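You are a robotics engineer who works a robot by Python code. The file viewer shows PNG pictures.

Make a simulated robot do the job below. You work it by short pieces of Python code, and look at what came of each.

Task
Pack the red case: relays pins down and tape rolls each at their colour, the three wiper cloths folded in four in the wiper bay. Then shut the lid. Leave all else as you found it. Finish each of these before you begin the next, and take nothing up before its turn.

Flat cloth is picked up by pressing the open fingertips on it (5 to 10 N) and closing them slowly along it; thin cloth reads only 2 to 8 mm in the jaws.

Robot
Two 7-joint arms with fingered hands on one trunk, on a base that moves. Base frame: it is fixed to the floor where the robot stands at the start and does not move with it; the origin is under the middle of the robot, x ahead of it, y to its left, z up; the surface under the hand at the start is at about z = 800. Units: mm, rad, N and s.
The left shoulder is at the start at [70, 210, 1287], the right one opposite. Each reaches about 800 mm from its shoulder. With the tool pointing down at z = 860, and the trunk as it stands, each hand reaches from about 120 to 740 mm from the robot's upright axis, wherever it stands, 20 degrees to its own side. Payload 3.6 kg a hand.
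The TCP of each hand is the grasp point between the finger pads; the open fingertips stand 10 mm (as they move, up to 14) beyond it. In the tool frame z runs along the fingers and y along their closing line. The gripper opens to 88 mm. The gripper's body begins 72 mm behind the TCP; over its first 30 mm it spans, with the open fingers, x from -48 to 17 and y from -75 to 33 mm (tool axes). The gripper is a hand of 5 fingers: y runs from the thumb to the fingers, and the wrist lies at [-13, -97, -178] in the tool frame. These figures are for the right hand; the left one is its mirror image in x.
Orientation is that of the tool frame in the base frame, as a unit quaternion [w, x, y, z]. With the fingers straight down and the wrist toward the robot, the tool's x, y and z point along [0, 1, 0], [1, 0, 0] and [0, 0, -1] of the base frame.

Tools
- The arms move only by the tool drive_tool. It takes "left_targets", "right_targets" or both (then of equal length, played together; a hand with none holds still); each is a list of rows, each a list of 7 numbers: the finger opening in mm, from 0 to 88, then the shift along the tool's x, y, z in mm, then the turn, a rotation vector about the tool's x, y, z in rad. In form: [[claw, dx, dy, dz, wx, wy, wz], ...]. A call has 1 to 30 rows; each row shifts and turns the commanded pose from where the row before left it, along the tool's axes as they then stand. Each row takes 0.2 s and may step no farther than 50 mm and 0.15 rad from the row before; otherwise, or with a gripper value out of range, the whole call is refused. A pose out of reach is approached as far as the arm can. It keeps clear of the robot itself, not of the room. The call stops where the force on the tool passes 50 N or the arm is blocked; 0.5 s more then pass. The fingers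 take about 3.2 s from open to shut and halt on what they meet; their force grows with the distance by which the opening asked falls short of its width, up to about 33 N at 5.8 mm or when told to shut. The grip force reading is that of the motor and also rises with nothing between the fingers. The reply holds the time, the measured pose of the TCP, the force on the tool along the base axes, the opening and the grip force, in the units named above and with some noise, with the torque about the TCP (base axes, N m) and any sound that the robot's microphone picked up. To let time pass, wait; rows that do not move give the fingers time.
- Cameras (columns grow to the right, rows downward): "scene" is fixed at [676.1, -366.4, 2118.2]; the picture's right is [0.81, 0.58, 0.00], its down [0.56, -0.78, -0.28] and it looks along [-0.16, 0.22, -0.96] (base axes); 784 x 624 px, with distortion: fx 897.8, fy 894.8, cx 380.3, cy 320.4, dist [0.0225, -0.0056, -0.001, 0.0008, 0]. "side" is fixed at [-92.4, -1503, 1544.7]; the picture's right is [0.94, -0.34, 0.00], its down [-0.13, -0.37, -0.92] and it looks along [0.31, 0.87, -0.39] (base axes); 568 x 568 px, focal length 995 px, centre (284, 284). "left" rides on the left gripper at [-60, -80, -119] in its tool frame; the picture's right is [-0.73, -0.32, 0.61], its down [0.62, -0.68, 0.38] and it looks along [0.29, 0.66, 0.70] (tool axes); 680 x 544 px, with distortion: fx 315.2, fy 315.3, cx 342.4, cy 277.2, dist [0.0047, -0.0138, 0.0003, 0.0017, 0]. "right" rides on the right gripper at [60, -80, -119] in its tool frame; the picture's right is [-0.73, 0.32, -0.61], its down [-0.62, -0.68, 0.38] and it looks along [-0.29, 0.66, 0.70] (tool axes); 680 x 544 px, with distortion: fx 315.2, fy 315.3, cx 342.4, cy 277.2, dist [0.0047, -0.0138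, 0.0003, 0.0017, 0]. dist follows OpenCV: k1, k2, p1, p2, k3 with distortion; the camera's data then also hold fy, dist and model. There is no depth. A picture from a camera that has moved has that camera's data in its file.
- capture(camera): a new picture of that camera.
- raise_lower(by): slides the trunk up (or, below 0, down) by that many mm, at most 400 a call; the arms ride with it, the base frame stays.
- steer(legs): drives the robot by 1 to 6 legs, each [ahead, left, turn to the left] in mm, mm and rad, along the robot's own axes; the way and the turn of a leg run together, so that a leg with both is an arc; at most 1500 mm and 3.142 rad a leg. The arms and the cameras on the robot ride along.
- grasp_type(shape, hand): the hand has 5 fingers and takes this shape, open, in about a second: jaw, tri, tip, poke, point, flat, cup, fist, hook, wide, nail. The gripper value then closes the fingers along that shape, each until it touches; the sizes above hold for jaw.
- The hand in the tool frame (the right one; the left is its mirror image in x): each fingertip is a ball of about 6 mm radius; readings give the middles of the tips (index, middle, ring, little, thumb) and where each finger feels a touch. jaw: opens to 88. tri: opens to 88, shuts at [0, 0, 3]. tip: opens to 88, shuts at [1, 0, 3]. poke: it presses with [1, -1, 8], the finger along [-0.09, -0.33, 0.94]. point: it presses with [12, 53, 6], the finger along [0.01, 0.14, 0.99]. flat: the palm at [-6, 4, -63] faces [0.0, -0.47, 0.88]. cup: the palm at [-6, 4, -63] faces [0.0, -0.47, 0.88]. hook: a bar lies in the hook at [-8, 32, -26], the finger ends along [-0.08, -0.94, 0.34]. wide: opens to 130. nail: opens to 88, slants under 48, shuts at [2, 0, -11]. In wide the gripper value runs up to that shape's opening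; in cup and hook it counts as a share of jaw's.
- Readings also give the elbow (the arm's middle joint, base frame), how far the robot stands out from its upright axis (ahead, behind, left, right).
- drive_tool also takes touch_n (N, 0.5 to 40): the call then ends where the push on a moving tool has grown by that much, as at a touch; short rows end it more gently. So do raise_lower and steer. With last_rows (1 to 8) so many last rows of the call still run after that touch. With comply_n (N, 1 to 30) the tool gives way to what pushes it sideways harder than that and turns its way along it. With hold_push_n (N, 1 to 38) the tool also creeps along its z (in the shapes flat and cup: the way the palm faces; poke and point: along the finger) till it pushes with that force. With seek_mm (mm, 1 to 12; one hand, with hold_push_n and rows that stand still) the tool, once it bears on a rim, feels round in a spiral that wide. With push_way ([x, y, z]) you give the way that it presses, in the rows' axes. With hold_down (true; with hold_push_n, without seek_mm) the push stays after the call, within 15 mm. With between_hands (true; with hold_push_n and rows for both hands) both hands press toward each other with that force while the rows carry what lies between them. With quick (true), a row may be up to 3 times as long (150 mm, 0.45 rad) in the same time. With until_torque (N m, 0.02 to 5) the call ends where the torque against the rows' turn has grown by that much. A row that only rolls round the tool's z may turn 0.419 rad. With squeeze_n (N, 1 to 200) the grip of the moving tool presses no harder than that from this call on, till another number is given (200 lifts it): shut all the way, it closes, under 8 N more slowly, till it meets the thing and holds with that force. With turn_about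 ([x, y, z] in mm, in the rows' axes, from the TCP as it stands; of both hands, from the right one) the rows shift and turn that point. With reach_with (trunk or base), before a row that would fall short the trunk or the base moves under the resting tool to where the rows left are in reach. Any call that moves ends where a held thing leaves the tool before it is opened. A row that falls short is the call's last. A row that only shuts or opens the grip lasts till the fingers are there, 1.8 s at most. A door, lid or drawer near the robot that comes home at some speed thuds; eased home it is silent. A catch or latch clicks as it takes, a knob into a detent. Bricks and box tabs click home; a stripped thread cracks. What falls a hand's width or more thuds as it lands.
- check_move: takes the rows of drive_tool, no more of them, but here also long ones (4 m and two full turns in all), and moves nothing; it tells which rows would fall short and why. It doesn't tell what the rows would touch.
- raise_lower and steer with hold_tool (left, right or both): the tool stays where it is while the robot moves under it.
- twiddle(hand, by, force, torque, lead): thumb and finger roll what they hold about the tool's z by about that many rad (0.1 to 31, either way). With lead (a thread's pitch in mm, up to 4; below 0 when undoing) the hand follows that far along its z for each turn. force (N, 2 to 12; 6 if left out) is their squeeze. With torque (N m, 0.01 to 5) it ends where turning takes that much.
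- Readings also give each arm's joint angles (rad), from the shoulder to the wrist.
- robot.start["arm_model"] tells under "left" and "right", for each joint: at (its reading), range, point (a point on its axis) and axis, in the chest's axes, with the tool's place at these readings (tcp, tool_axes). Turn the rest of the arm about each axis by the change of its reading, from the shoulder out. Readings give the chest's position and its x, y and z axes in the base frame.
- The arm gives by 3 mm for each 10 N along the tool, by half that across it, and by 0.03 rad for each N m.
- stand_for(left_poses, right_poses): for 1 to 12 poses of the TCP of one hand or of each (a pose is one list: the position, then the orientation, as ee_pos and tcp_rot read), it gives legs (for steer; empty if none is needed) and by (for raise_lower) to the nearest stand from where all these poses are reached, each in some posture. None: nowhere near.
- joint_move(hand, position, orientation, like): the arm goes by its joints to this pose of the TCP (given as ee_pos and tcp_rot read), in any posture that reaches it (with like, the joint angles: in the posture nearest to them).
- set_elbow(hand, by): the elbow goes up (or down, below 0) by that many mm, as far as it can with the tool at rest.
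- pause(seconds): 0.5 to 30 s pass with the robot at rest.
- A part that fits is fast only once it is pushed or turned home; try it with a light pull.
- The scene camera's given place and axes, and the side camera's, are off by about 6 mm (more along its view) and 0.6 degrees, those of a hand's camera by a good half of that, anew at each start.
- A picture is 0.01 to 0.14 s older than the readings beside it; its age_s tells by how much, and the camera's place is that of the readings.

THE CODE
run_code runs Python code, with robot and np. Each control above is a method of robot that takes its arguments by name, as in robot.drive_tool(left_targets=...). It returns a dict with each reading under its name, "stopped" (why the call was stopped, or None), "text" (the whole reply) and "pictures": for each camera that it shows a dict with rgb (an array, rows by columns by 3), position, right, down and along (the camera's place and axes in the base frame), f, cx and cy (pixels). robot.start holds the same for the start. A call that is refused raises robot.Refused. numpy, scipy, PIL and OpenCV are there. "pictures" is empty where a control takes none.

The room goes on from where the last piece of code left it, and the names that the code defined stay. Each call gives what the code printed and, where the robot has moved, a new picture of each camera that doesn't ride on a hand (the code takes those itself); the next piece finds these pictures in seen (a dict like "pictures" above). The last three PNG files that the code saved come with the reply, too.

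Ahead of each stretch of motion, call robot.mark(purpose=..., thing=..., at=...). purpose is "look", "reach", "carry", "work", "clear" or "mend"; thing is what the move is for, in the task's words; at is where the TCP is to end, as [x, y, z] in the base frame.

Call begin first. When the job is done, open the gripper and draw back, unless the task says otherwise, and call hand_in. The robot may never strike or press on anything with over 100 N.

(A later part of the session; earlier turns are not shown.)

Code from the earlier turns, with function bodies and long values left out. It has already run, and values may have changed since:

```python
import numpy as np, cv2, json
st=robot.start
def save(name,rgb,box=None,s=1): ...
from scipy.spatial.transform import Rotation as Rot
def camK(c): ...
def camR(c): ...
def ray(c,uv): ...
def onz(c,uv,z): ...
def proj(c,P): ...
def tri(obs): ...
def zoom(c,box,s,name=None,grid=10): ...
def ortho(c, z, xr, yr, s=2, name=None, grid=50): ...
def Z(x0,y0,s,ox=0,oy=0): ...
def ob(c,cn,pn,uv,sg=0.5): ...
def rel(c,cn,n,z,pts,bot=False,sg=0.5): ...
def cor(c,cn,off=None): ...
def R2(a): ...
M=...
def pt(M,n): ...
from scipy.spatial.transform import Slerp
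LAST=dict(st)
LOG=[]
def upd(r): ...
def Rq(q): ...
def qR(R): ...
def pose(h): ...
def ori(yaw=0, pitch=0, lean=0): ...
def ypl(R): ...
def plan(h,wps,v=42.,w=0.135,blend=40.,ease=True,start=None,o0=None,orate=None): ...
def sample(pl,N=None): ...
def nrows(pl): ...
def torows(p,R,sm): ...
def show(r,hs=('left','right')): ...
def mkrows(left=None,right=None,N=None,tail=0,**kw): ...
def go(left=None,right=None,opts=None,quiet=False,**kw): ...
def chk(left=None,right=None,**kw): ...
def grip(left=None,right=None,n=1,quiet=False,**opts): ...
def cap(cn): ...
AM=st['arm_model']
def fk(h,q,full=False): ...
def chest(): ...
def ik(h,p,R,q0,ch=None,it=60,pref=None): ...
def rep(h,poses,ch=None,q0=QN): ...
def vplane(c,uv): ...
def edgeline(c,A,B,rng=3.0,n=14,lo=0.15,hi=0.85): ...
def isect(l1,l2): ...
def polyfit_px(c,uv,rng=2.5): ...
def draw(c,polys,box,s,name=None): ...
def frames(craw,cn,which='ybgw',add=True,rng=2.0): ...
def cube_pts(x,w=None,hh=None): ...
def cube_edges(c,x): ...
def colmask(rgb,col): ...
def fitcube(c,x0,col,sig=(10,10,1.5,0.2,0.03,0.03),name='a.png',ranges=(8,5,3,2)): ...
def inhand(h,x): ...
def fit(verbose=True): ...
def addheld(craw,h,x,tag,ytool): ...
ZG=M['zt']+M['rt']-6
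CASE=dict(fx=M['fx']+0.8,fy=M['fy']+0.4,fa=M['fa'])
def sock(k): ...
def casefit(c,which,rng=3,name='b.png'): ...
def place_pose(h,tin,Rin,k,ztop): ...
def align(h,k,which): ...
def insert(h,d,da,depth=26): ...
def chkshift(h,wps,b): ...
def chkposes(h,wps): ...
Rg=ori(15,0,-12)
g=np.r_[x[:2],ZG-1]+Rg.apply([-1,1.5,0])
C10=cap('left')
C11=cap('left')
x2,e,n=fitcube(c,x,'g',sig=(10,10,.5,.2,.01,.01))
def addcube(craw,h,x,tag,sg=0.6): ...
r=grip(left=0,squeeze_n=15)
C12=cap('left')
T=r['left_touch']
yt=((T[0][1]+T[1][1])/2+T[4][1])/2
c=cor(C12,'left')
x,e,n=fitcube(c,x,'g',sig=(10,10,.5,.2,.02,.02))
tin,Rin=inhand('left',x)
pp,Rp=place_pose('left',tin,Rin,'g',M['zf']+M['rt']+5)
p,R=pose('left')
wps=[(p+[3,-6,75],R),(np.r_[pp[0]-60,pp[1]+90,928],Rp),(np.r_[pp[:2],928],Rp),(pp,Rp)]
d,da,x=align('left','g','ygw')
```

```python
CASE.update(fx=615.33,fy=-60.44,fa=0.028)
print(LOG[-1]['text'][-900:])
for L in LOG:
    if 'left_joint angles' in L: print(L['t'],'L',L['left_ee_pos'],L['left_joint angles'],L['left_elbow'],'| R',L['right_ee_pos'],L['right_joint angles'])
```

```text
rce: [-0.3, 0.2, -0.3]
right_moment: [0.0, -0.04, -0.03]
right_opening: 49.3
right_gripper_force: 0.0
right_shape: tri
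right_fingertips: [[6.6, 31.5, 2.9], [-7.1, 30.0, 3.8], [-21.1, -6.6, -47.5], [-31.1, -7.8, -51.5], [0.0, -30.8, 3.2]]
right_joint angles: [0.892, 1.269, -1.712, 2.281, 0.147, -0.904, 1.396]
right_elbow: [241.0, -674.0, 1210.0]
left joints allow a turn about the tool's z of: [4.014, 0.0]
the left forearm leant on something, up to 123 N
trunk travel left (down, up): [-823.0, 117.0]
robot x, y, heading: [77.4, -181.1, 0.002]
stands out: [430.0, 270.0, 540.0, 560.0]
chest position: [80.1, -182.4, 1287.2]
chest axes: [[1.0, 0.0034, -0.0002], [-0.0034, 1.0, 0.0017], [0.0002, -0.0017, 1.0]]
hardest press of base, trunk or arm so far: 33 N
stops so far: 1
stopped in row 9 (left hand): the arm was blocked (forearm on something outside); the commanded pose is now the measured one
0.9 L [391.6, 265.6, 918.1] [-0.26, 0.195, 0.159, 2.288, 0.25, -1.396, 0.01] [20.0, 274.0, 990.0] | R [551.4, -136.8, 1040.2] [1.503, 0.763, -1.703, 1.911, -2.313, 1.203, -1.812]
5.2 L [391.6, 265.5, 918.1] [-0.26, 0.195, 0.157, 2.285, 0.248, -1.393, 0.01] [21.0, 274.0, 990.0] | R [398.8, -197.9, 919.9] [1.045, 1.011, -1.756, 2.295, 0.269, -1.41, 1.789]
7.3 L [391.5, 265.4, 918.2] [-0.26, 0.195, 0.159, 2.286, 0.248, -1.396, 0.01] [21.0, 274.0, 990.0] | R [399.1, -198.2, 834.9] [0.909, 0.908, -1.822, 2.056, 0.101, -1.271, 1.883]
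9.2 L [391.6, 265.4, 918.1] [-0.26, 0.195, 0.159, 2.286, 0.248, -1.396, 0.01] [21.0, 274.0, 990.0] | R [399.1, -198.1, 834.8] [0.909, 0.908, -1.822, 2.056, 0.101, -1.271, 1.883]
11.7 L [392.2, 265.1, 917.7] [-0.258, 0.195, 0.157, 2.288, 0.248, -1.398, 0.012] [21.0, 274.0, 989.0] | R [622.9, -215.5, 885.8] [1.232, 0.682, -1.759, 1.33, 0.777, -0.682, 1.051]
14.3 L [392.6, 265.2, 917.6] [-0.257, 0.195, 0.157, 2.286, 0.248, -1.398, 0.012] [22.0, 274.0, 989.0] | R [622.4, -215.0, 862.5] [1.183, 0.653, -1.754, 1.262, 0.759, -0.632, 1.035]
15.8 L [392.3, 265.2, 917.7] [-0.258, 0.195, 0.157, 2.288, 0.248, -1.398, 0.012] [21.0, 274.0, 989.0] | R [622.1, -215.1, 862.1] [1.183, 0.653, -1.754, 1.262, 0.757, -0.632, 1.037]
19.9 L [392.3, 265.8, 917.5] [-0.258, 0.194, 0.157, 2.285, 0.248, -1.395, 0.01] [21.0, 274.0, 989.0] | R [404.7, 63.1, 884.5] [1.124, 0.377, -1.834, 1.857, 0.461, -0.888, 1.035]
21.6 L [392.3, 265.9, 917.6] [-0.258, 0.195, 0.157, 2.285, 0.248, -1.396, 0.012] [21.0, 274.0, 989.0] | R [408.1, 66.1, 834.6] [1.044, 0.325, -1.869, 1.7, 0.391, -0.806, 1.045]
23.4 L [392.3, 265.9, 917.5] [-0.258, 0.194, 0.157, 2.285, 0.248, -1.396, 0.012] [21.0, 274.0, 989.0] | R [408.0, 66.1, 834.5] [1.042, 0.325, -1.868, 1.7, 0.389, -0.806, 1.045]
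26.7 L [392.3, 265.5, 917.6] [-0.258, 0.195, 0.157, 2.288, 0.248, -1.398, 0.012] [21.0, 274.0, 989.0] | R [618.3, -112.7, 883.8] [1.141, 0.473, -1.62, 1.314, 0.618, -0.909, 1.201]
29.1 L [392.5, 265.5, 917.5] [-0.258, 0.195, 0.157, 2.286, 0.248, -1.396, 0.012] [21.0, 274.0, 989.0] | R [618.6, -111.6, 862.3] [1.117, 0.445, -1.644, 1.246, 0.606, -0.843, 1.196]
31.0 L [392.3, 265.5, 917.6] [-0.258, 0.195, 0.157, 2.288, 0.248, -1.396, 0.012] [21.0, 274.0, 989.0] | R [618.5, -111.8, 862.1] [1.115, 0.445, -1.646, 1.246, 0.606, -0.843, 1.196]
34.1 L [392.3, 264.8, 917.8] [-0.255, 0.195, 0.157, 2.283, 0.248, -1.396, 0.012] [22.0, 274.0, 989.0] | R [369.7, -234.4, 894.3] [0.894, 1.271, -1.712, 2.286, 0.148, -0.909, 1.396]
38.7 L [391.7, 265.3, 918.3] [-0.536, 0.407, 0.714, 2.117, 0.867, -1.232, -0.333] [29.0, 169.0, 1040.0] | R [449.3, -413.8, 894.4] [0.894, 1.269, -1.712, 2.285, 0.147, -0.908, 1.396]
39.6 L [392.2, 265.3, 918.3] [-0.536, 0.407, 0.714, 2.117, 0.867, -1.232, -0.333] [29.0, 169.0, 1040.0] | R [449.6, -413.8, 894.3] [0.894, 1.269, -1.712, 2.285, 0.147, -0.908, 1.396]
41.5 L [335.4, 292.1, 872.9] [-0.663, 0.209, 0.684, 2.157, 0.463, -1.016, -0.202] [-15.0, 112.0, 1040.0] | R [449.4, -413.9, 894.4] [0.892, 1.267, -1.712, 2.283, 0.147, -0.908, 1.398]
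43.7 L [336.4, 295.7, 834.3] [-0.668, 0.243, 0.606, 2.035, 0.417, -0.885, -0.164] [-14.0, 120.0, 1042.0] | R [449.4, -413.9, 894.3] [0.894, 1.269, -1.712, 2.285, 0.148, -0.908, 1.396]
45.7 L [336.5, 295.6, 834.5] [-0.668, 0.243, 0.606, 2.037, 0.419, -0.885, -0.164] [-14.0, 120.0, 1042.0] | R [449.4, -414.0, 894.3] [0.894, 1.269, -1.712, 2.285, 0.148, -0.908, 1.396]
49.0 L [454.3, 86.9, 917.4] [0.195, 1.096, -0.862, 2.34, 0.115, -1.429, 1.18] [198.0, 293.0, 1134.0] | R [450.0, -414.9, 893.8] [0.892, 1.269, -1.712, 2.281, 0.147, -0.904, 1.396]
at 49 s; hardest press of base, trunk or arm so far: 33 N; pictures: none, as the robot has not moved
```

```python
def simarm(h,q0,sm,ch=None,W=np.ones(7),kmid=0.0,klim=0.0,margin=0.15,sub=3,start=None):
    c,A=ch if ch is not None else chest()
    rg=np.array(AM[h]['range']);q=np.array(q0,float);mid=rg.mean(1);half=(rg[:,1]-rg[:,0])/2;out=[]
    P,T=fk(h,q);pp_=A@P+c;RR=Rot.from_matrix(A@T)
    for X,Rn,_ in sm:
        sl=Slerp([0,1],Rot.concatenate([RR,Rn]))
        for s in range(1,sub+1):
            pt_=A.T@(pp_+(X-pp_)*s/sub-c);Rt=A.T@sl(s/sub).as_matrix()
            for k in range(3):
                P,T,pts,axs=fk(h,q,True)
                e=np.r_[(pt_-P)/200,Rot.from_matrix(Rt@T.T).as_rotvec()]
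                J=np.vstack([np.cross(axs,P-pts).T/200,axs.T]);w=W.copy()
                for rep_ in range(3):
                    Jp=(w[:,None]*J.T)@np.linalg.inv((J*w)@J.T+1e-4*np.eye(6))
                    g=(-kmid*(q-mid)/half+klim*(np.maximum(0,rg[:,0]+margin-q)-np.maximum(0,q-rg[:,1]+margin)))*(k==0)
                    dq=Jp@e+(np.eye(7)-Jp@J)@g
                    bad=((q+dq<rg[:,0])&(dq<0))|((q+dq>rg[:,1])&(dq>0))
                    if not (bad&(w>1e-3)).any():break
                    w[bad]=1e-4
                q=np.clip(q+np.clip(dq,-.3,.3),rg[:,0],rg[:,1])
        pp_,RR=X,Rn
        P,T,pts,axs=fk(h,q,True)
        out.append((q.copy(),A@pts[3]+c,A@pts[5]+c,np.linalg.norm(A@P+c-X)))
    return out
def Lg(t): return [L for L in LOG if abs(L['t']-t)<0.01][0]
def st_(L,h): return np.array(L[h+'_ee_pos']),Rq(L[h+'_tcp_rot'])
def ch_(L): return np.array(L['chest position']),np.array(L['chest axes']).T
cases=[]
for h,t0,t1,mids in [('right',9.2,11.7,[[404,-198,895],[532,-215,925],[622,-215,925]]),('right',15.8,19.9,[[622,-215,922],[431,35,920]]),('right',23.4,26.7,[[411,64,900],[538,-87,922],[618,-112,922]]),('right',31.0,34.1,[[618,-112,912],[470,-190,912]]),('left',45.7,49.0,[[339,290,909]]),('left',39.6,41.5,[]),('right',5.2,7.3,[])]:
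    a,b=Lg(t0),Lg(t1);pa,Ra=st_(a,h);pb_,Rb_=st_(b,h)
    w_=[(m,Ra if i==0 else Rb_) for i,m in enumerate(mids)]+[(pb_,Rb_)]
    cases.append((h,a,b,sample(plan(h,w_,start=(pa,Ra),v=38))))
for kmid,klim in [(0,0),(0.01,0),(0.03,0),(0,0.5)]:
    print('kmid',kmid,'klim',klim)
    for h,a,b,sm in cases:
        o=simarm(h,a[h+'_joint angles'],sm,ch_(a),kmid=kmid,klim=klim)
        print(' ',h,o[-1][1].round(0),b[h+'_elbow'],(o[-1][0]-b[h+'_joint angles']).round(2))
h,a,b,sm=cases[4]
for (X,_,_),(q,e,w,er) in zip(sm,simarm(h,a[h+'_joint angles'],sm,ch_(a))): print(X.round(0),q.round(2),e.round(0),round(er,1))
```

```text
kmid 0 klim 0
  right [ 311. -379. 1196.] [310.0, -382.0, 1196.0] [-0.   -0.01 -0.   -0.02  0.01  0.01 -0.02]
  right [ 335. -296. 1154.] [333.0, -297.0, 1153.0] [ 0.01 -0.   -0.01 -0.01  0.01  0.01  0.  ]
  right [ 331. -321. 1169.] [330.0, -324.0, 1166.0] [ 0.01 -0.01 -0.02 -0.02  0.02  0.02  0.  ]
  right [ 163. -494. 1212.] [160.0, -495.0, 1209.0] [ 0.04 -0.   -0.05 -0.   -0.    0.01  0.02]
  left [ 87.  61. 987.] [198.0, 293.0, 1134.0] [-0.49 -1.    0.89 -0.   -0.27  0.02 -1.12]
  left [  -7.  101. 1030.] [-15.0, 112.0, 1040.0] [ 0.04 -0.04  0.02 -0.   -0.   -0.03 -0.06]
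  right [ 232. -434. 1152.] [232.0, -435.0, 1152.0] [-0.   -0.    0.   -0.01  0.    0.01 -0.  ]
kmid 0.01 klim 0
  right [ 303. -380. 1181.] [310.0, -382.0, 1196.0] [-0.08 -0.    0.13 -0.02 -0.01 -0.04 -0.09]
  right [ 321. -301. 1132.] [333.0, -297.0, 1153.0] [-0.09  0.02  0.1  -0.01  0.01 -0.04 -0.11]
  right [ 322. -321. 1150.] [330.0, -324.0, 1166.0] [-0.07 -0.01  0.12 -0.02 -0.04 -0.03 -0.08]
  right [ 156. -495. 1205.] [160.0, -495.0, 1209.0] [-0.07  0.    0.08 -0.    0.01  0.   -0.03]
  left [ 87.  48. 985.] [198.0, 293.0, 1134.0] [-0.49 -1.04  0.91 -0.   -0.28  0.02 -1.17]
  left [ -10.  106. 1034.] [-15.0, 112.0, 1040.0] [ 0.03 -0.02  0.01 -0.   -0.   -0.02 -0.03]
  right [ 226. -436. 1147.] [232.0, -435.0, 1152.0] [-0.05  0.    0.06 -0.01 -0.    0.   -0.03]
kmid 0.03 klim 0
  right [ 292. -379. 1157.] [310.0, -382.0, 1196.0] [-0.21 -0.01  0.35 -0.02 -0.06 -0.11 -0.2 ]
  right [ 297. -304. 1099.] [333.0, -297.0, 1153.0] [-0.24  0.03  0.28 -0.01 -0.   -0.1  -0.27]
  right [ 307. -316. 1122.] [330.0, -324.0, 1166.0] [-0.21 -0.03  0.35 -0.02 -0.12 -0.09 -0.21]
  right [ 144. -494. 1194.] [160.0, -495.0, 1209.0] [-0.26 -0.    0.29 -0.    0.03 -0.01 -0.1 ]
  left [ 90.  18. 985.] [198.0, 293.0, 1134.0] [-0.48 -1.15  0.96 -0.   -0.3   0.04 -1.28]
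  left [ -16.  117. 1041.] [-15.0, 112.0, 1040.0] [-0.01  0.02 -0.01 -0.   -0.01  0.    0.02]
  right [ 214. -437. 1137.] [232.0, -435.0, 1152.0] [-0.13  0.01  0.16 -0.01 -0.02 -0.   -0.09]
kmid 0 klim 0.5
  right [ 311. -379. 1197.] [310.0, -382.0, 1196.0] [ 0.   -0.01 -0.01 -0.02  0.02  0.01 -0.01]
  right [ 335. -296. 1154.] [333.0, -297.0, 1153.0] [ 0.01 -0.   -0.01 -0.01  0.01  0.01  0.  ]
  right [ 331. -321. 1169.] [330.0, -324.0, 1166.0] [ 0.01 -0.01 -0.02 -0.02  0.02  0.02  0.  ]
  right [ 163. -494. 1212.] [160.0, -495.0, 1209.0] [ 0.04 -0.   -0.05 -0.   -0.    0.01  0.02]
  left [ 87.  55. 986.] [198.0, 293.0, 1134.0] [-0.49 -1.02  0.9  -0.   -0.28  0.02 -1.14]
  left [  -7.  101. 1030.] [-15.0, 112.0, 1040.0] [ 0.04 -0.04  0.02 -0.   -0.   -0.03 -0.06]
  right [ 234. -434. 1154.] [232.0, -435.0, 1152.0] [ 0.02 -0.01 -0.02 -0.01  0.01  0.01  0.01]
[337. 294. 853.] [-0.67  0.25  0.62  2.09  0.43 -0.94 -0.14] [ -16.  124. 1043.] 0.0
[339. 290. 888.] [-0.69  0.27  0.66  2.2   0.44 -1.05 -0.11] [ -18.  130. 1048.] 0.0
[352. 267. 909.] [-0.66  0.27  0.63  2.29  0.4  -1.15 -0.07] [ -11.  129. 1043.] 0.0
[369. 237. 911.] [-0.61  0.25  0.54  2.34  0.31 -1.2  -0.03] [1.000e+00 1.210e+02 1.032e+03] 0.0
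[386. 207. 912.] [-0.55  0.23  0.44  2.37  0.21 -1.25 -0.01] [  16.  111. 1021.] 0.0
[403. 177. 914.] [-0.49  0.2   0.34  2.38  0.11 -1.3   0.02] [  32.  101. 1010.] 0.0
[420. 147. 915.] [-0.43  0.17  0.23  2.38  0.02 -1.34  0.03] [  49.   89. 1001.] 0.0
[437. 117. 916.] [-0.36  0.14  0.13  2.37 -0.07 -1.38  0.05] [ 68.  75. 993.] 0.0
[449.  96. 917.] [-0.32  0.11  0.06  2.35 -0.13 -1.4   0.05] [ 81.  65. 988.] 0.0
[454.  87. 917.] [-0.3   0.1   0.03  2.34 -0.16 -1.41  0.06] [ 87.  61. 987.] 0.0
at 49 s; hardest press of base, trunk or arm so far: 33 N; pictures: none, as the robot has not moved
```

```python
def wally(x): return 344.8+0.03*(x-247)
def simrep(h,wps,verbose=True,**kw):
    sm=sample(plan(h,wps,**kw));o=simarm(h,LAST[h+'_joint angles'],sm)
    rg=np.array(AM[h]['range']);c,A=chest()
    for (X,Rn,_),(q,e,w,er) in zip(sm,o):
        mg=np.minimum(q-rg[:,0],rg[:,1]-q)
        if verbose: print(X.round(0),ypl(Rn).round(0),q.round(2),'elb',e.round(0),'margin j%d %.2f'%(mg.argmin()+1,mg.min()),'err %.0f'%er)
    return sm,o
p,R=pose('left')
for wps_ in [[(p+[25,-15,-12],ori(-12,0,0)),([560,-40,915],ori(-15,0,0)),(np.r_[pp[:2],922],ori(-5,0,-6)),(pp,Rp)],
             [(p+[40,-10,-15],ori(0,8,-8)),([570,-40,915],ori(0,8,-8)),(np.r_[pp[:2],922],Rp),(pp,Rp)]]:
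    simrep('left',wps_,v=30,blend=20);print()
```

```text
[459.  84. 915.] [  3.   0. -10.] [ 0.2   1.12 -0.85  2.32  0.16 -1.33  1.15] elb [ 195.  295. 1142.] margin j6 0.09 err 0
[467.  79. 911.] [-3. -0. -6.] [ 0.21  1.17 -0.85  2.28  0.25 -1.14  1.08] elb [ 194.  302. 1155.] margin j4 0.24 err 0
[475.  73. 908.] [-9. -0. -2.] [ 0.23  1.2  -0.85  2.23  0.35 -0.96  0.99] elb [ 194.  307. 1165.] margin j4 0.29 err 0
[490.  58. 907.] [-12.  -0.  -0.] [ 0.28  1.15 -0.87  2.18  0.42 -0.93  0.9 ] elb [ 204.  299. 1154.] margin j4 0.34 err 0
[507.  34. 909.] [-13.  -0.  -0.] [ 0.35  1.05 -0.88  2.14  0.43 -1.    0.85] elb [ 222.  283. 1132.] margin j4 0.37 err 0
[524.  10. 911.] [-14.  -0.  -0.] [ 0.41  0.95 -0.9   2.1   0.43 -1.07  0.82] elb [ 241.  265. 1115.] margin j6 0.35 err 0
[541. -13. 913.] [-14.  -0.  -0.] [ 0.47  0.85 -0.92  2.04  0.43 -1.12  0.79] elb [ 260.  245. 1101.] margin j6 0.30 err 0
[558. -38. 915.] [-15.  -0.  -0.] [ 0.52  0.76 -0.94  1.98  0.43 -1.15  0.77] elb [ 279.  224. 1090.] margin j6 0.26 err 0
[571. -63. 916.] [-13.  -0.  -1.] [ 0.56  0.65 -0.97  1.93  0.37 -1.23  0.79] elb [ 298.  197. 1079.] margin j6 0.18 err 0
[584. -90. 918.] [-11.  -0.  -2.] [ 0.61  0.55 -0.99  1.86  0.31 -1.3   0.82] elb [ 316.  168. 1072.] margin j6 0.11 err 0
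[ 597. -116.  919.] [-9. -0. -4.] [ 0.65  0.44 -1.02  1.78  0.26 -1.36  0.85] elb [ 333.  137. 1068.] margin j6 0.05 err 0
[ 610. -142.  921.] [-7. -0. -5.] [ 0.69  0.33 -1.04  1.68  0.21 -1.41  0.88] elb [ 348.  106. 1068.] margin j6 0.01 err 0
[ 620. -164.  912.] [-4. -0. -7.] [ 0.87  0.28 -1.28  1.55  0.28 -1.4   1.09] elb [ 383.   89. 1100.] margin j6 0.01 err 0
[ 621. -165.  893.] [  0.  -0. -11.] [ 1.    0.24 -1.5   1.45  0.35 -1.4   1.27] elb [ 404.   74. 1124.] margin j6 0.01 err 0
[ 621. -165.  884.] [  2.  -0. -12.] [ 1.02  0.21 -1.55  1.4   0.36 -1.41  1.31] elb [ 407.   66. 1128.] margin j6 0.01 err 0

[468.  83. 912.] [  4.   3. -11.] [ 0.2   1.09 -0.87  2.29  0.08 -1.33  1.17] elb [ 196.  290. 1133.] margin j6 0.08 err 0
[492.  74. 905.] [ 0.  8. -8.] [ 0.19  1.07 -0.87  2.23  0.   -1.17  1.17] elb [ 196.  288. 1129.] margin j6 0.25 err 0
[510.  53. 905.] [ 0.  8. -8.] [ 0.25  0.98 -0.89  2.18  0.01 -1.22  1.12] elb [ 212.  270. 1108.] margin j6 0.20 err 0
[525.  30. 907.] [ 0.  8. -8.] [ 0.31  0.88 -0.91  2.14  0.02 -1.27  1.07] elb [ 228.  251. 1091.] margin j6 0.14 err 0
[540.   7. 910.] [ 0.  8. -8.] [ 0.36  0.79 -0.93  2.1   0.01 -1.32  1.04] elb [ 246.  230. 1077.] margin j6 0.09 err 0
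[555. -16. 912.] [ 0.  8. -8.] [ 0.41  0.7  -0.95  2.04  0.01 -1.36  1.02] elb [ 263.  209. 1067.] margin j6 0.05 err 0
[569. -40. 915.] [ 0.  8. -8.] [ 0.46  0.61 -0.96  1.98 -0.   -1.39  1.  ] elb [ 279.  186. 1059.] margin j6 0.02 err 0
[580. -65. 916.] [ 0.  6. -9.] [ 0.23  0.24 -0.58  1.91 -0.21 -1.41  0.57] elb [ 239.   87. 1000.] margin j6 0.00 err 0
[591. -91. 918.] [  1.   5. -10.] [ 0.2   0.02 -0.47  1.82 -0.35 -1.41  0.4 ] elb [235.  21. 993.] margin j6 0.01 err 0
[ 601. -116.  919.] [  1.   3. -11.] [ 0.23 -0.13 -0.42  1.72 -0.45 -1.4   0.33] elb [243. -22. 999.] margin j6 0.01 err 0
[ 612. -142.  921.] [  1.   1. -11.] [ 0.29 -0.22 -0.42  1.61 -0.51 -1.41  0.34] elb [ 257.  -49. 1011.] margin j6 0.00 err 0
[ 621. -164.  912.] [  2.  -0. -12.] [ 0.34 -0.27 -0.43  1.48 -0.55 -1.4   0.38] elb [ 271.  -63. 1021.] margin j6 0.02 err 0
[ 621. -165.  892.] [  2.  -0. -12.] [ 0.33 -0.26 -0.43  1.43 -0.55 -1.34  0.42] elb [ 269.  -62. 1020.] margin j6 0.07 err 0
[ 621. -165.  884.] [  2.  -0. -12.] [ 0.33 -0.26 -0.43  1.4  -0.55 -1.32  0.43] elb [ 268.  -61. 1019.] margin j6 0.09 err 0
at 49 s; hardest press of base, trunk or arm so far: 33 N; pictures: none, as the robot has not moved
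```

```python
w1=[(p+[32,-24,-10],ori(0,12,-8)),([560,-45,914],ori(-12,10,-4))]
sm,o=simrep('left',w1,v=30,blend=20);chk(left=w1,v=30,blend=20)
def elbcircle(h,X,Rn):
    c,A=chest();q,e,pts=ik(h,X,Rn,LAST[h+'_joint angles']);s=pts[1];w=pts[5];el=pts[3]
    u=(w-s)/np.linalg.norm(w-s);cen=s+u*((el-s)@u);r=np.linalg.norm(el-cen)
    return cen,r,cen[1]+r*np.sqrt(1-u[1]**2)
print(elbcircle('left',sm[-1][0],sm[-1][1]))
```

```text
[463.  80. 915.] [  5.   4. -11.] [ 0.19  1.08 -0.87  2.32  0.05 -1.36  1.19] elb [ 195.  289. 1131.] margin j6 0.05 err 0
[479.  67. 910.] [ 1. 10. -9.] [ 0.16  1.07 -0.89  2.28 -0.08 -1.23  1.22] elb [ 191.  286. 1125.] margin j6 0.18 err 0
[496.  48. 908.] [-2. 12. -7.] [ 0.19  1.01 -0.91  2.24 -0.1  -1.18  1.18] elb [ 199.  277. 1114.] margin j6 0.24 err 0
[512.  25. 910.] [-4. 11. -7.] [ 0.26  0.94 -0.92  2.2  -0.05 -1.17  1.11] elb [ 214.  264. 1101.] margin j6 0.24 err 0
[528.   2. 911.] [-7. 11. -6.] [ 0.32  0.88 -0.94  2.15 -0.   -1.16  1.04] elb [ 231.  249. 1090.] margin j6 0.25 err 0
[544. -22. 913.] [-9. 10. -5.] [ 0.38  0.81 -0.96  2.1   0.05 -1.15  0.98] elb [ 248.  234. 1082.] margin j6 0.27 err 0
[555. -38. 914.] [-11.  10.  -4.] [ 0.43  0.76 -0.97  2.05  0.08 -1.14  0.94] elb [ 260.  223. 1078.] margin j6 0.28 err 0
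[560. -45. 914.] [-12.  10.  -4.] [ 0.44  0.74 -0.98  2.04  0.1  -1.13  0.93] elb [ 265.  219. 1077.] margin j6 0.28 err 0
8 rows
every row is in reach
left fingertips at the last pose, as now bent (base frame): [[572.0, -54.0, 912.0], [576.0, -39.0, 914.0], [549.0, -24.0, 969.0], [550.0, -14.0, 973.0], [541.0, -39.0, 908.0]]
(array([ 301.73891562,    3.1554708 , 1172.72143386]), np.float64(238.8133596304237), np.float64(239.98125435484937))
at 49 s; hardest press of base, trunk or arm so far: 33 N; pictures: scene, side
```

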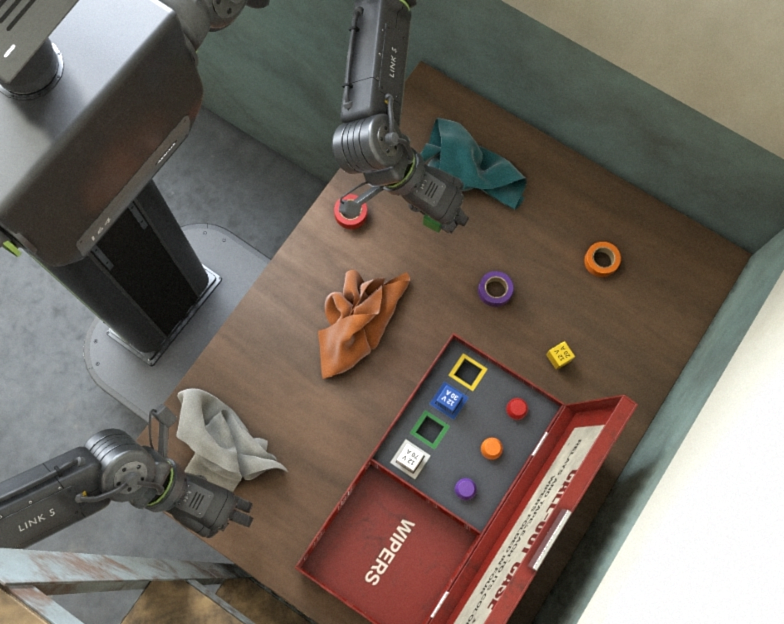

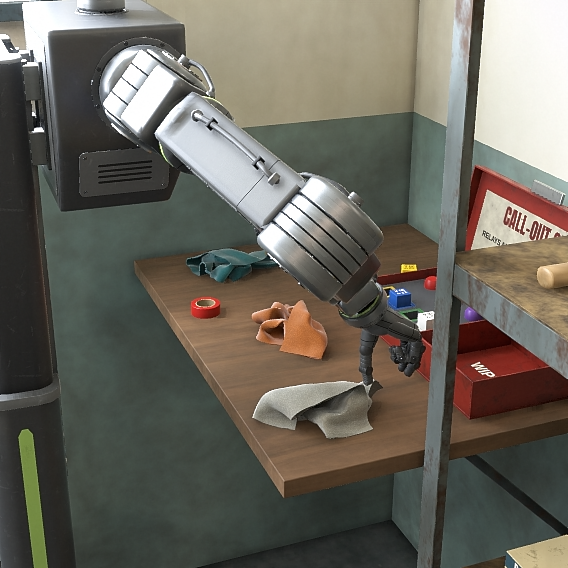

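```python
robot.mark(purpose='mend',thing='green relay',at=[560.,-45.,914.])
r=go(left=w1,v=30,blend=20)
print(LAST['left_elbow'],LAST['left_joint angles'],LAST['robot x, y, heading'])
w2=[(np.r_[pp[0]-8,pp[1]+8,916],ori(-4,3,-8)),(pp+[0,0,12],Rp),(pp,Rp)]
sm,o=simrep('left',w2,v=30,blend=20);chk(left=w2,v=30,blend=20)
```

```text
left t 51.6 [559.7 -43.6 914.1] [-12.25  10.2   -3.88] F [0.0, 0.1, 0.6] open 19.3 grip 15.0
   left_touch [[-7.5, 12.0, 3.5], [6.9, 12.3, 2.9], None, None, [-0.7, -16.2, 3.3]]
   left joints allow a turn about the tool's z of [4.189, -0.349]
   the left forearm leant on something, up to 9 N 
   hardest press of base, trunk or arm so far 33 N
   stops so far 1
[264.0, 223.0, 1076.0] [0.435, 0.754, -0.977, 2.054, 0.093, -1.133, 0.929] [77.3, -181.2, 0.002]
[566. -56. 914.] [-11.   9.  -4.] [ 0.47  0.69 -0.99  2.01  0.09 -1.18  0.92] elb [ 275.  207. 1070.] margin j6 0.23 err 0
[577. -79. 915.] [-10.   8.  -5.] [ 0.51  0.59 -1.01  1.95  0.08 -1.26  0.91] elb [ 294.  180. 1061.] margin j6 0.15 err 0
[ 587. -102.  915.] [-8.  6. -6.] [ 0.56  0.49 -1.02  1.87  0.07 -1.34  0.91] elb [ 311.  151. 1056.] margin j6 0.08 err 0
[ 598. -125.  915.] [-6.  5. -7.] [ 0.6   0.39 -1.04  1.78  0.06 -1.39  0.91] elb [ 327.  122. 1054.] margin j6 0.02 err 0
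[ 609. -148.  916.] [-5.  4. -8.] [ 0.89  0.37 -1.37  1.68  0.24 -1.4   1.18] elb [ 383.  116. 1106.] margin j6 0.01 err 0
[ 618. -162.  905.] [ -1.   1. -10.] [ 1.05  0.28 -1.56  1.53  0.38 -1.41  1.32] elb [ 411.   87. 1137.] margin j6 0.00 err 0
[ 621. -165.  892.] [  2.  -0. -12.] [ 1.09  0.22 -1.63  1.43  0.43 -1.41  1.37] elb [ 419.   68. 1144.] margin j6 0.01 err 0
[ 621. -165.  884.] [  2.  -0. -12.] [ 1.08  0.21 -1.64  1.41  0.42 -1.39  1.38] elb [ 417.   66. 1141.] margin j6 0.02 err 0
8 rows
every row is in reach
left fingertips at the last pose, as now bent (base frame): [[636.0, -171.0, 878.0], [636.0, -157.0, 882.0], [617.0, -156.0, 942.0], [616.0, -147.0, 948.0], [601.0, -166.0, 880.0]]
at 52 s; hardest press of base, trunk or arm so far: 33 N; pictures: scene, side
```

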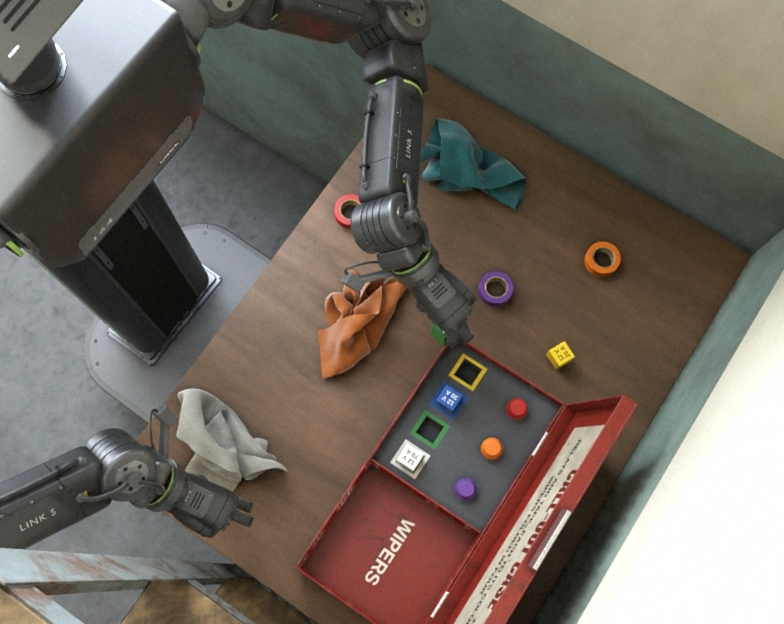

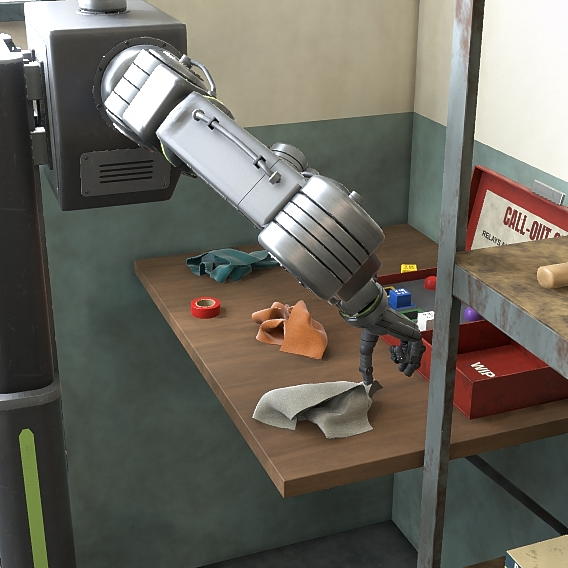

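```python
robot.mark(purpose='carry',thing='green relay',at=[float(pp[0]),float(pp[1]),862.])
r=go(left=w2,v=30,blend=20)
print(LAST['left_elbow'],LAST['left_joint angles'])
d,da,x=align('left','g','gw')
```

```text
left t 53.8 [ 621.  -165.1  883.3] [  1.84  -0.46 -12.19] F [0.0, -0.6, -0.6] open 19.0 grip 14.8
   left_touch [[-8.5, 11.4, 3.6], [6.5, 11.5, 3.3], None, None, [0.0, -16.7, 2.4]]
   left joints allow a turn about the tool's z of [2.094, -0.873]
   hardest press of base, trunk or arm so far 33 N
   stops so far 1
[422.0, 68.0, 1149.0] [1.114, 0.213, -1.689, 1.426, 0.461, -1.384, 1.414]
case [ 6.14416e+02 -5.92130e+01  2.80000e-02] n 60 med 0.19
cube [ 6.17235e+02 -1.63391e+02  8.86516e+02 -1.54700e+00 -9.00000e-03
  8.00000e-03] 0.17737453494132027 65 inhand [ 2.5 -3.7 -2.7] offset [0.26 2.02] dyaw 0.004
at 54 s; hardest press of base, trunk or arm so far: 33 N; pictures: scene, side, a.png, b.png
```

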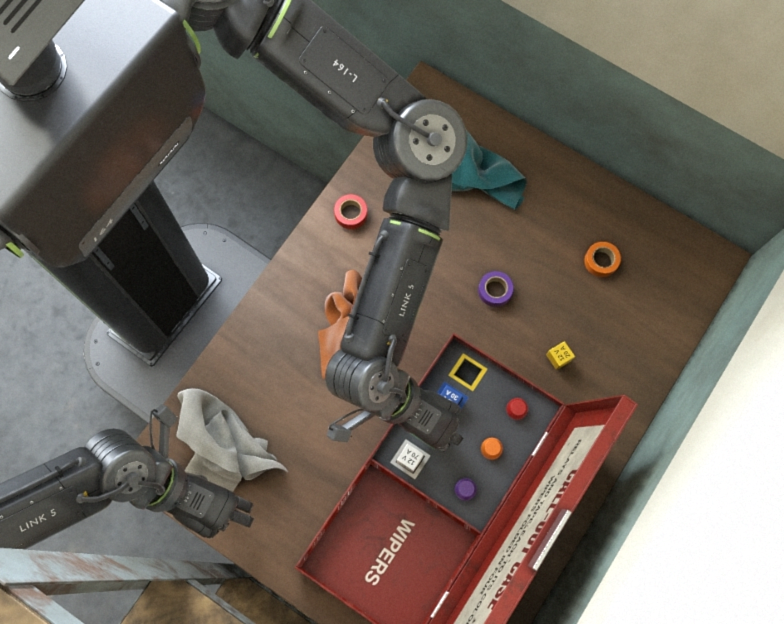

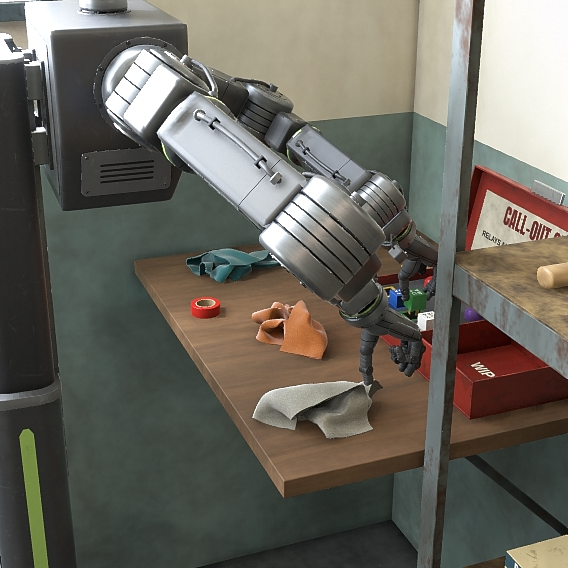

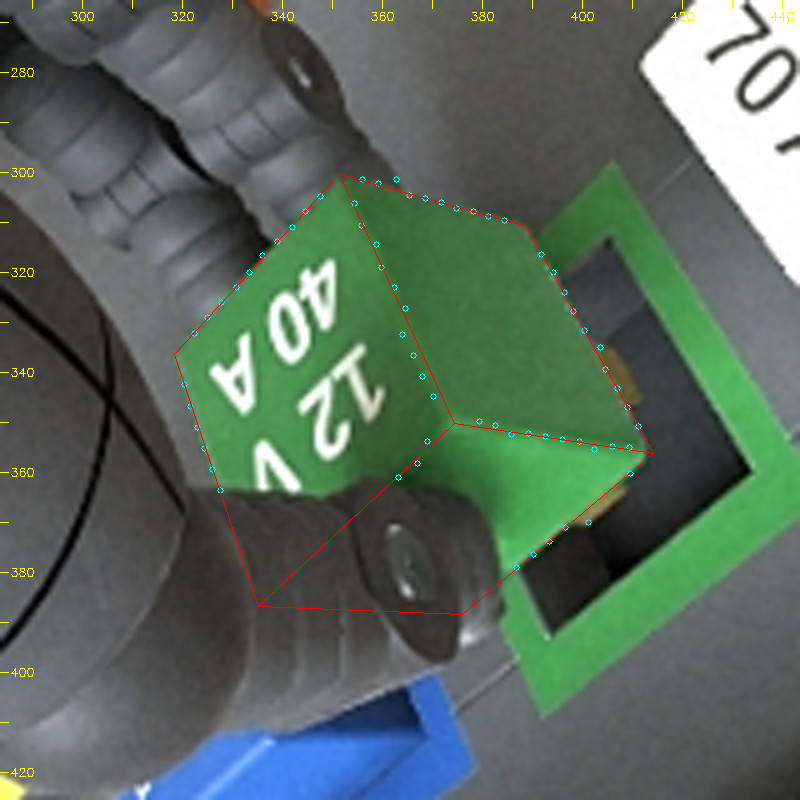

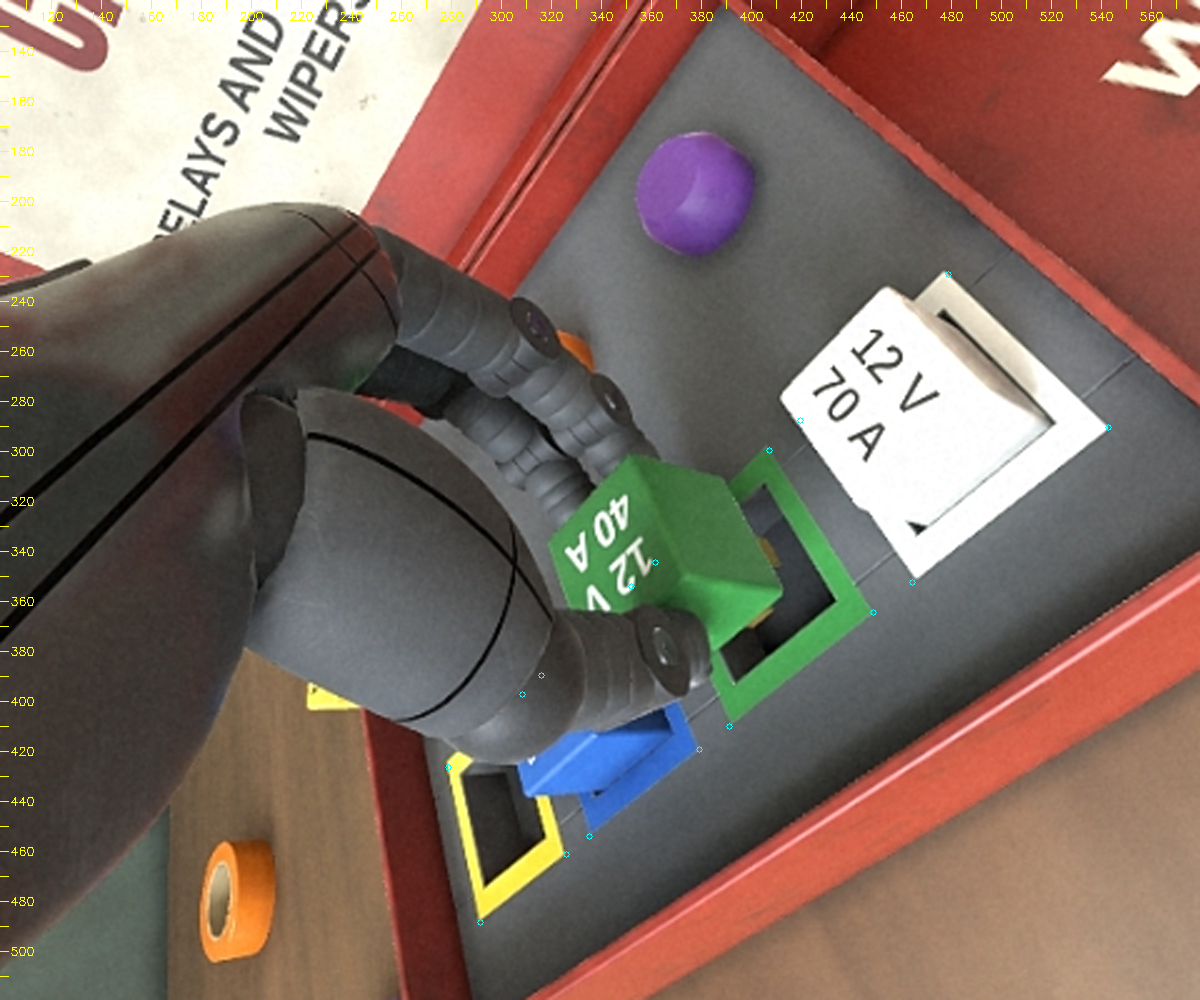

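```python
c=cor(cap('left'),'left')
q=onz(c,np.array([[434.0,360.0],[405.6,313.0],[393.4,393.2]]),M['zf']);cen=(q[1]+q[2])/2
print(q.round(1),cen.round(1),sock('g').round(1),np.linalg.norm(q[1]-q[0]),np.linalg.norm(q[2]-q[0]))
d2=cen[:2]-cube_pts(x)[0][4:].mean(0)[:2];print(d,d2)
dd=(d+d2)/2
if np.linalg.norm(d-d2)<1.5:
    r=insert('left',dd,0,25)
    c=cap('left');zoom(c,(270,250,470,450),4,'a.png')
```

```text
[[ 603.1 -177.   844.4]
 [ 633.  -176.2  844.4]
 [ 602.3 -146.8  844.4]] [ 617.7 -161.5  844.4] [ 617.3 -161.2  844.4] 29.86525582283996 30.189987876471083
[0.26350345 2.0244062 ] [0.65509293 1.69169133]
STOPPED: stopped in row 8 (left hand): the force on the tool changed by as much as was asked; the commanded pose now lies on the row's line, as far along as the tool got
left t 56.2 [ 622.  -163.6  862.4] [  1.84  -0.46 -12.19] F [-0.6, -0.6, 0.3] open 19.3 grip 15.4
   left_touch [[-7.3, 11.3, 2.9], [6.6, 10.6, 2.7], None, None, [0.0, -16.5, 3.4]]
   left joints allow a turn about the tool's z of [2.094, -0.873]
   hardest press of base, trunk or arm so far 33 N
   stops so far 1
   stopped in row 8 (left hand) the force on the tool changed by as much as was asked; the commanded pose now lies on the row's line, as far along as the tool got
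at 56 s; hardest press of base, trunk or arm so far: 33 N; pictures: scene, side, a.png
```

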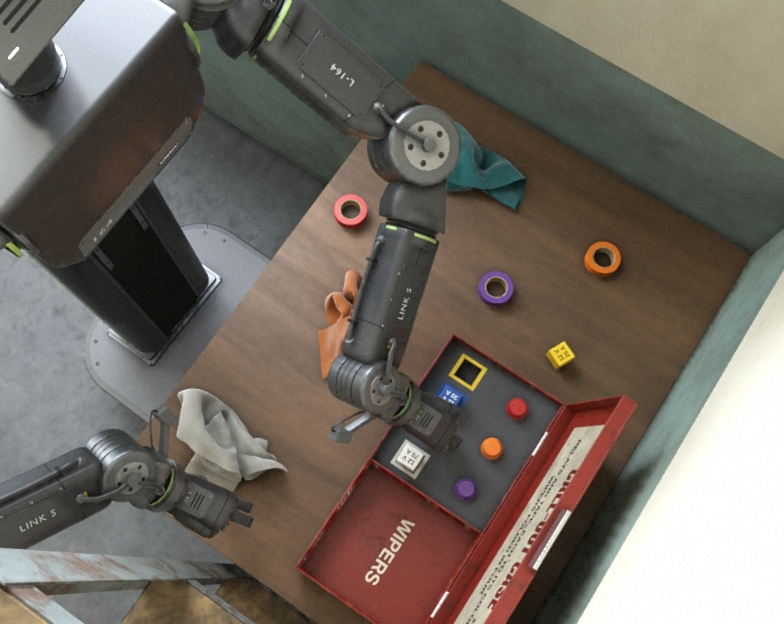

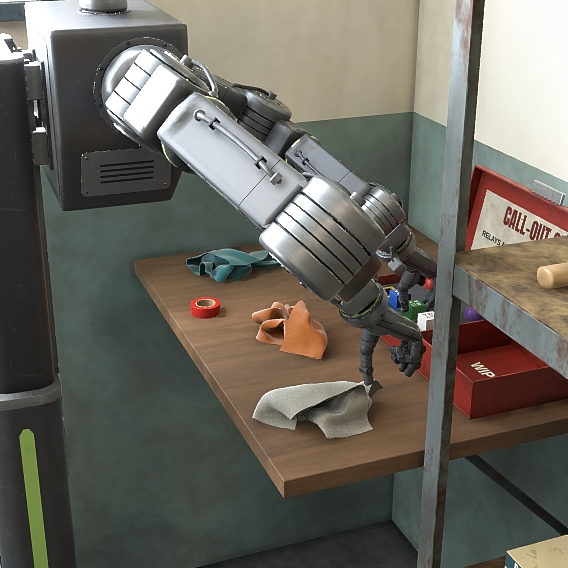

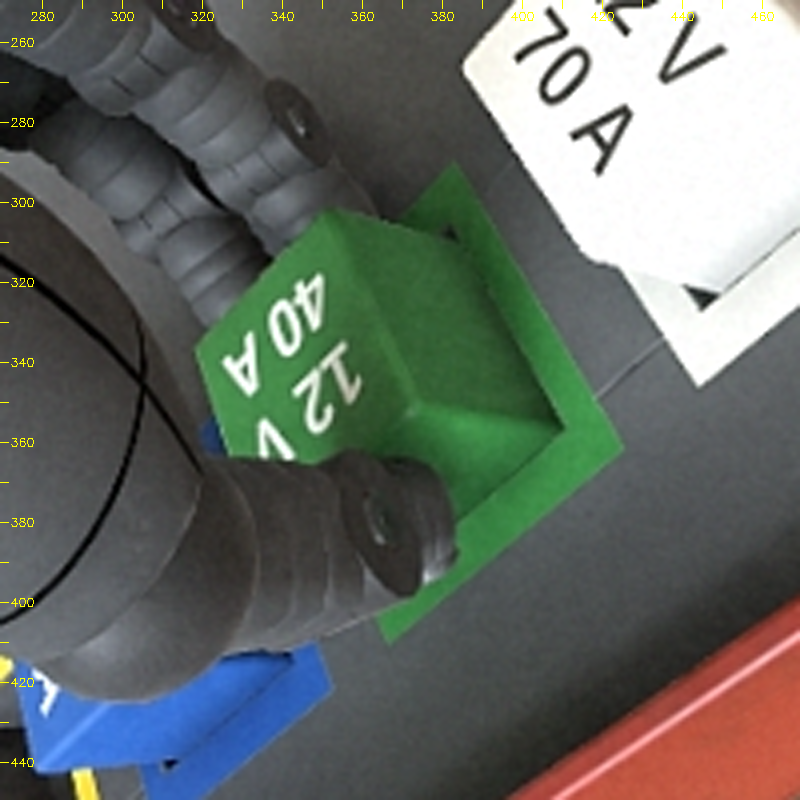

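```python
def segdist(a,b,pt2):
    d=b-a;t=np.clip((pt2-a)@d/(d@d),0,1);return np.linalg.norm(a+t*d-pt2)
def room(h,s,e,w):
    """smallest clearance of upper arm/forearm to the wall (left) or the shelf post (right)"""
    if h=='left': return min(wally(e[0])-e[1]-52,wally(w[0])-w[1]-48)
    best=1e9
    for q in np.r_[np.linspace(s,e,8),np.linspace(e,w,12)]:
        dx=max(465-q[0],0);dy=max(q[1]+485,0);best=min(best,np.hypot(dx,dy)-55)
    return best
def bodyclear(h,e,w):
    c,A=chest();best=1e9
    s=c+A@np.array(AM[h]['point'][1])
    for q in np.r_[np.linspace(s+(e-s)*0.5,e,5),np.linspace(e,w,8)]:
        l=A.T@(q-c);d=np.maximum(np.abs(l-[-5,0,-45])-[120,140,150],0);best=min(best,np.linalg.norm(d)-50)
    return best
def guard(left=None,right=None,N=None,tail=0,verbose=False,**kw):
    pls={h:plan(h,w,**kw) for h,w in(('left',left),('right',right)) if w is not None}
    if N is None: N=max(nrows(p) for p in pls.values())
    ok=True;c,A=chest()
    for h,pl in pls.items():
        sm=sample(pl,N);o=simarm(h,LAST[h+'_joint angles'],sm);rg=np.array(AM[h]['range']);s=c+A@np.array(AM[h]['point'][1])
        mg=np.array([np.minimum(a[0]-rg[:,0],rg[:,1]-a[0]) for a in o]);cl=min(room(h,s,a[1],a[2]) for a in o);bc=min(bodyclear(h,a[1],a[2]) for a in o)
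        worst=1e9
        for a in o:
            e,w=a[1],a[2];u=(w-s)/np.linalg.norm(w-s);cen=s+u*((e-s)@u)
            for th in np.linspace(-np.pi,np.pi,24,endpoint=False):
                worst=min(worst,room(h,s,cen+Rot.from_rotvec(u*th).apply(e-cen),w))
        i,j=np.unravel_index(mg.argmin(),mg.shape);er=max(a[3] for a in o)
        tight=mg.min()<0.06 or bc<15
        good=cl>15 and er<3 and not(tight and worst<10)
        print(f"{h}: {N} rows, joint margin {mg.min():.2f} (j{j+1}, row {i+1}), room {cl:.0f}, worst swing {worst:.0f}, body {bc:.0f}, err {er:.0f}, end q {o[-1][0].round(2)} elbow {o[-1][1].round(0)}",'OK' if good else 'NOT OK')
        if verbose:
            for (X,Rn,_),a in zip(sm,o): print('   ',X.round(0),ypl(Rn).round(0),a[0].round(2),a[1].round(0))
        ok&=good
    return ok
def sgo(left=None,right=None,opts=None,force=False,quiet=False,**kw):
    ok=guard(left,right,**kw)
    a=mkrows(left,right,**kw);t=robot.check_move(**{k:v[:30] for k,v in a.items()})['text']
    if 'fall short' in t: print(t.split('\n')[0][:300]);ok=False
    if not(ok or force): raise RuntimeError('not moved')
    r=go(left,right,opts=opts,quiet=quiet,**kw)
    print('   elbows',LAST['left_elbow'],LAST['right_elbow'])
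    return r
def show(r,hs=('left','right')):
    if r.get('stopped'): print('STOPPED:',r['stopped'])
    for h in hs:
        p,R=pose(h); print(h,'t',LAST['t'],p,ypl(R),'F',LAST[h+'_force'],'open',LAST[h+'_opening'],'grip',LAST[h+'_gripper_force'],'touch',r.get(h+'_touch'))
    for k in r:
        if k not in st and k not in('pictures',) and not any(s in k for s in('allow','mean','so far','touch','stopped in')): print('  ',k,r[k])
p,R=pose('left')
robot.mark(purpose='clear',thing='green relay',at=[float(p[0]),float(p[1]),905.])
grip(left=42,quiet=True)
py=np.array([M['Ry_x'],M['Ry_y']]);ay=np.degrees(M['Ry_a']);ZG=M['zt']+M['rt']-5
robot.mark(purpose='reach',thing='yellow relay',at=[float(py[0]),float(py[1]),float(ZG)])
wps=[(p+[0,0,45],ori(-2,0,-8),46),(np.r_[py+[-12,-20],908],ori(ay),48),(np.r_[py,878],ori(ay),48)]
sgo(left=wps,v=36,blend=25)
C13=cap('left');c=cor(C13,'left')
x,e,n=fitcube(c,[py[0],py[1],M['zt']+M['rt'],M['Ry_a'],0,0],'y',sig=(10,10,.5,.2,.01,.01));print(x.round(3),e,n,py,M['Ry_a'])
```

```text
left: 10 rows, joint margin 0.08 (j6, row 1), room 90, worst swing 90, body 77, err 0, end q [ 1.2   0.67 -1.72  1.13  1.31 -0.47  0.22] elbow [ 388.  197. 1189.] OK
left t 61.1 [711.5  46.1 879. ] [-22.59   0.25  -0.38] F [0.4, -0.7, 0.7] open 48.7 grip 0.1 touch None
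   elbows [386.0, 202.0, 1192.0] [240.0, -675.0, 1210.0]
[ 7.12427e+02  4.62860e+01  8.37717e+02 -3.96000e-01  1.00000e-03
  2.40000e-02] 0.2620996162621609 88 [712.47515831  45.91685173] -0.4013526093884716
at 61 s; hardest press of base, trunk or arm so far: 33 N; pictures: scene, side, a.png
```

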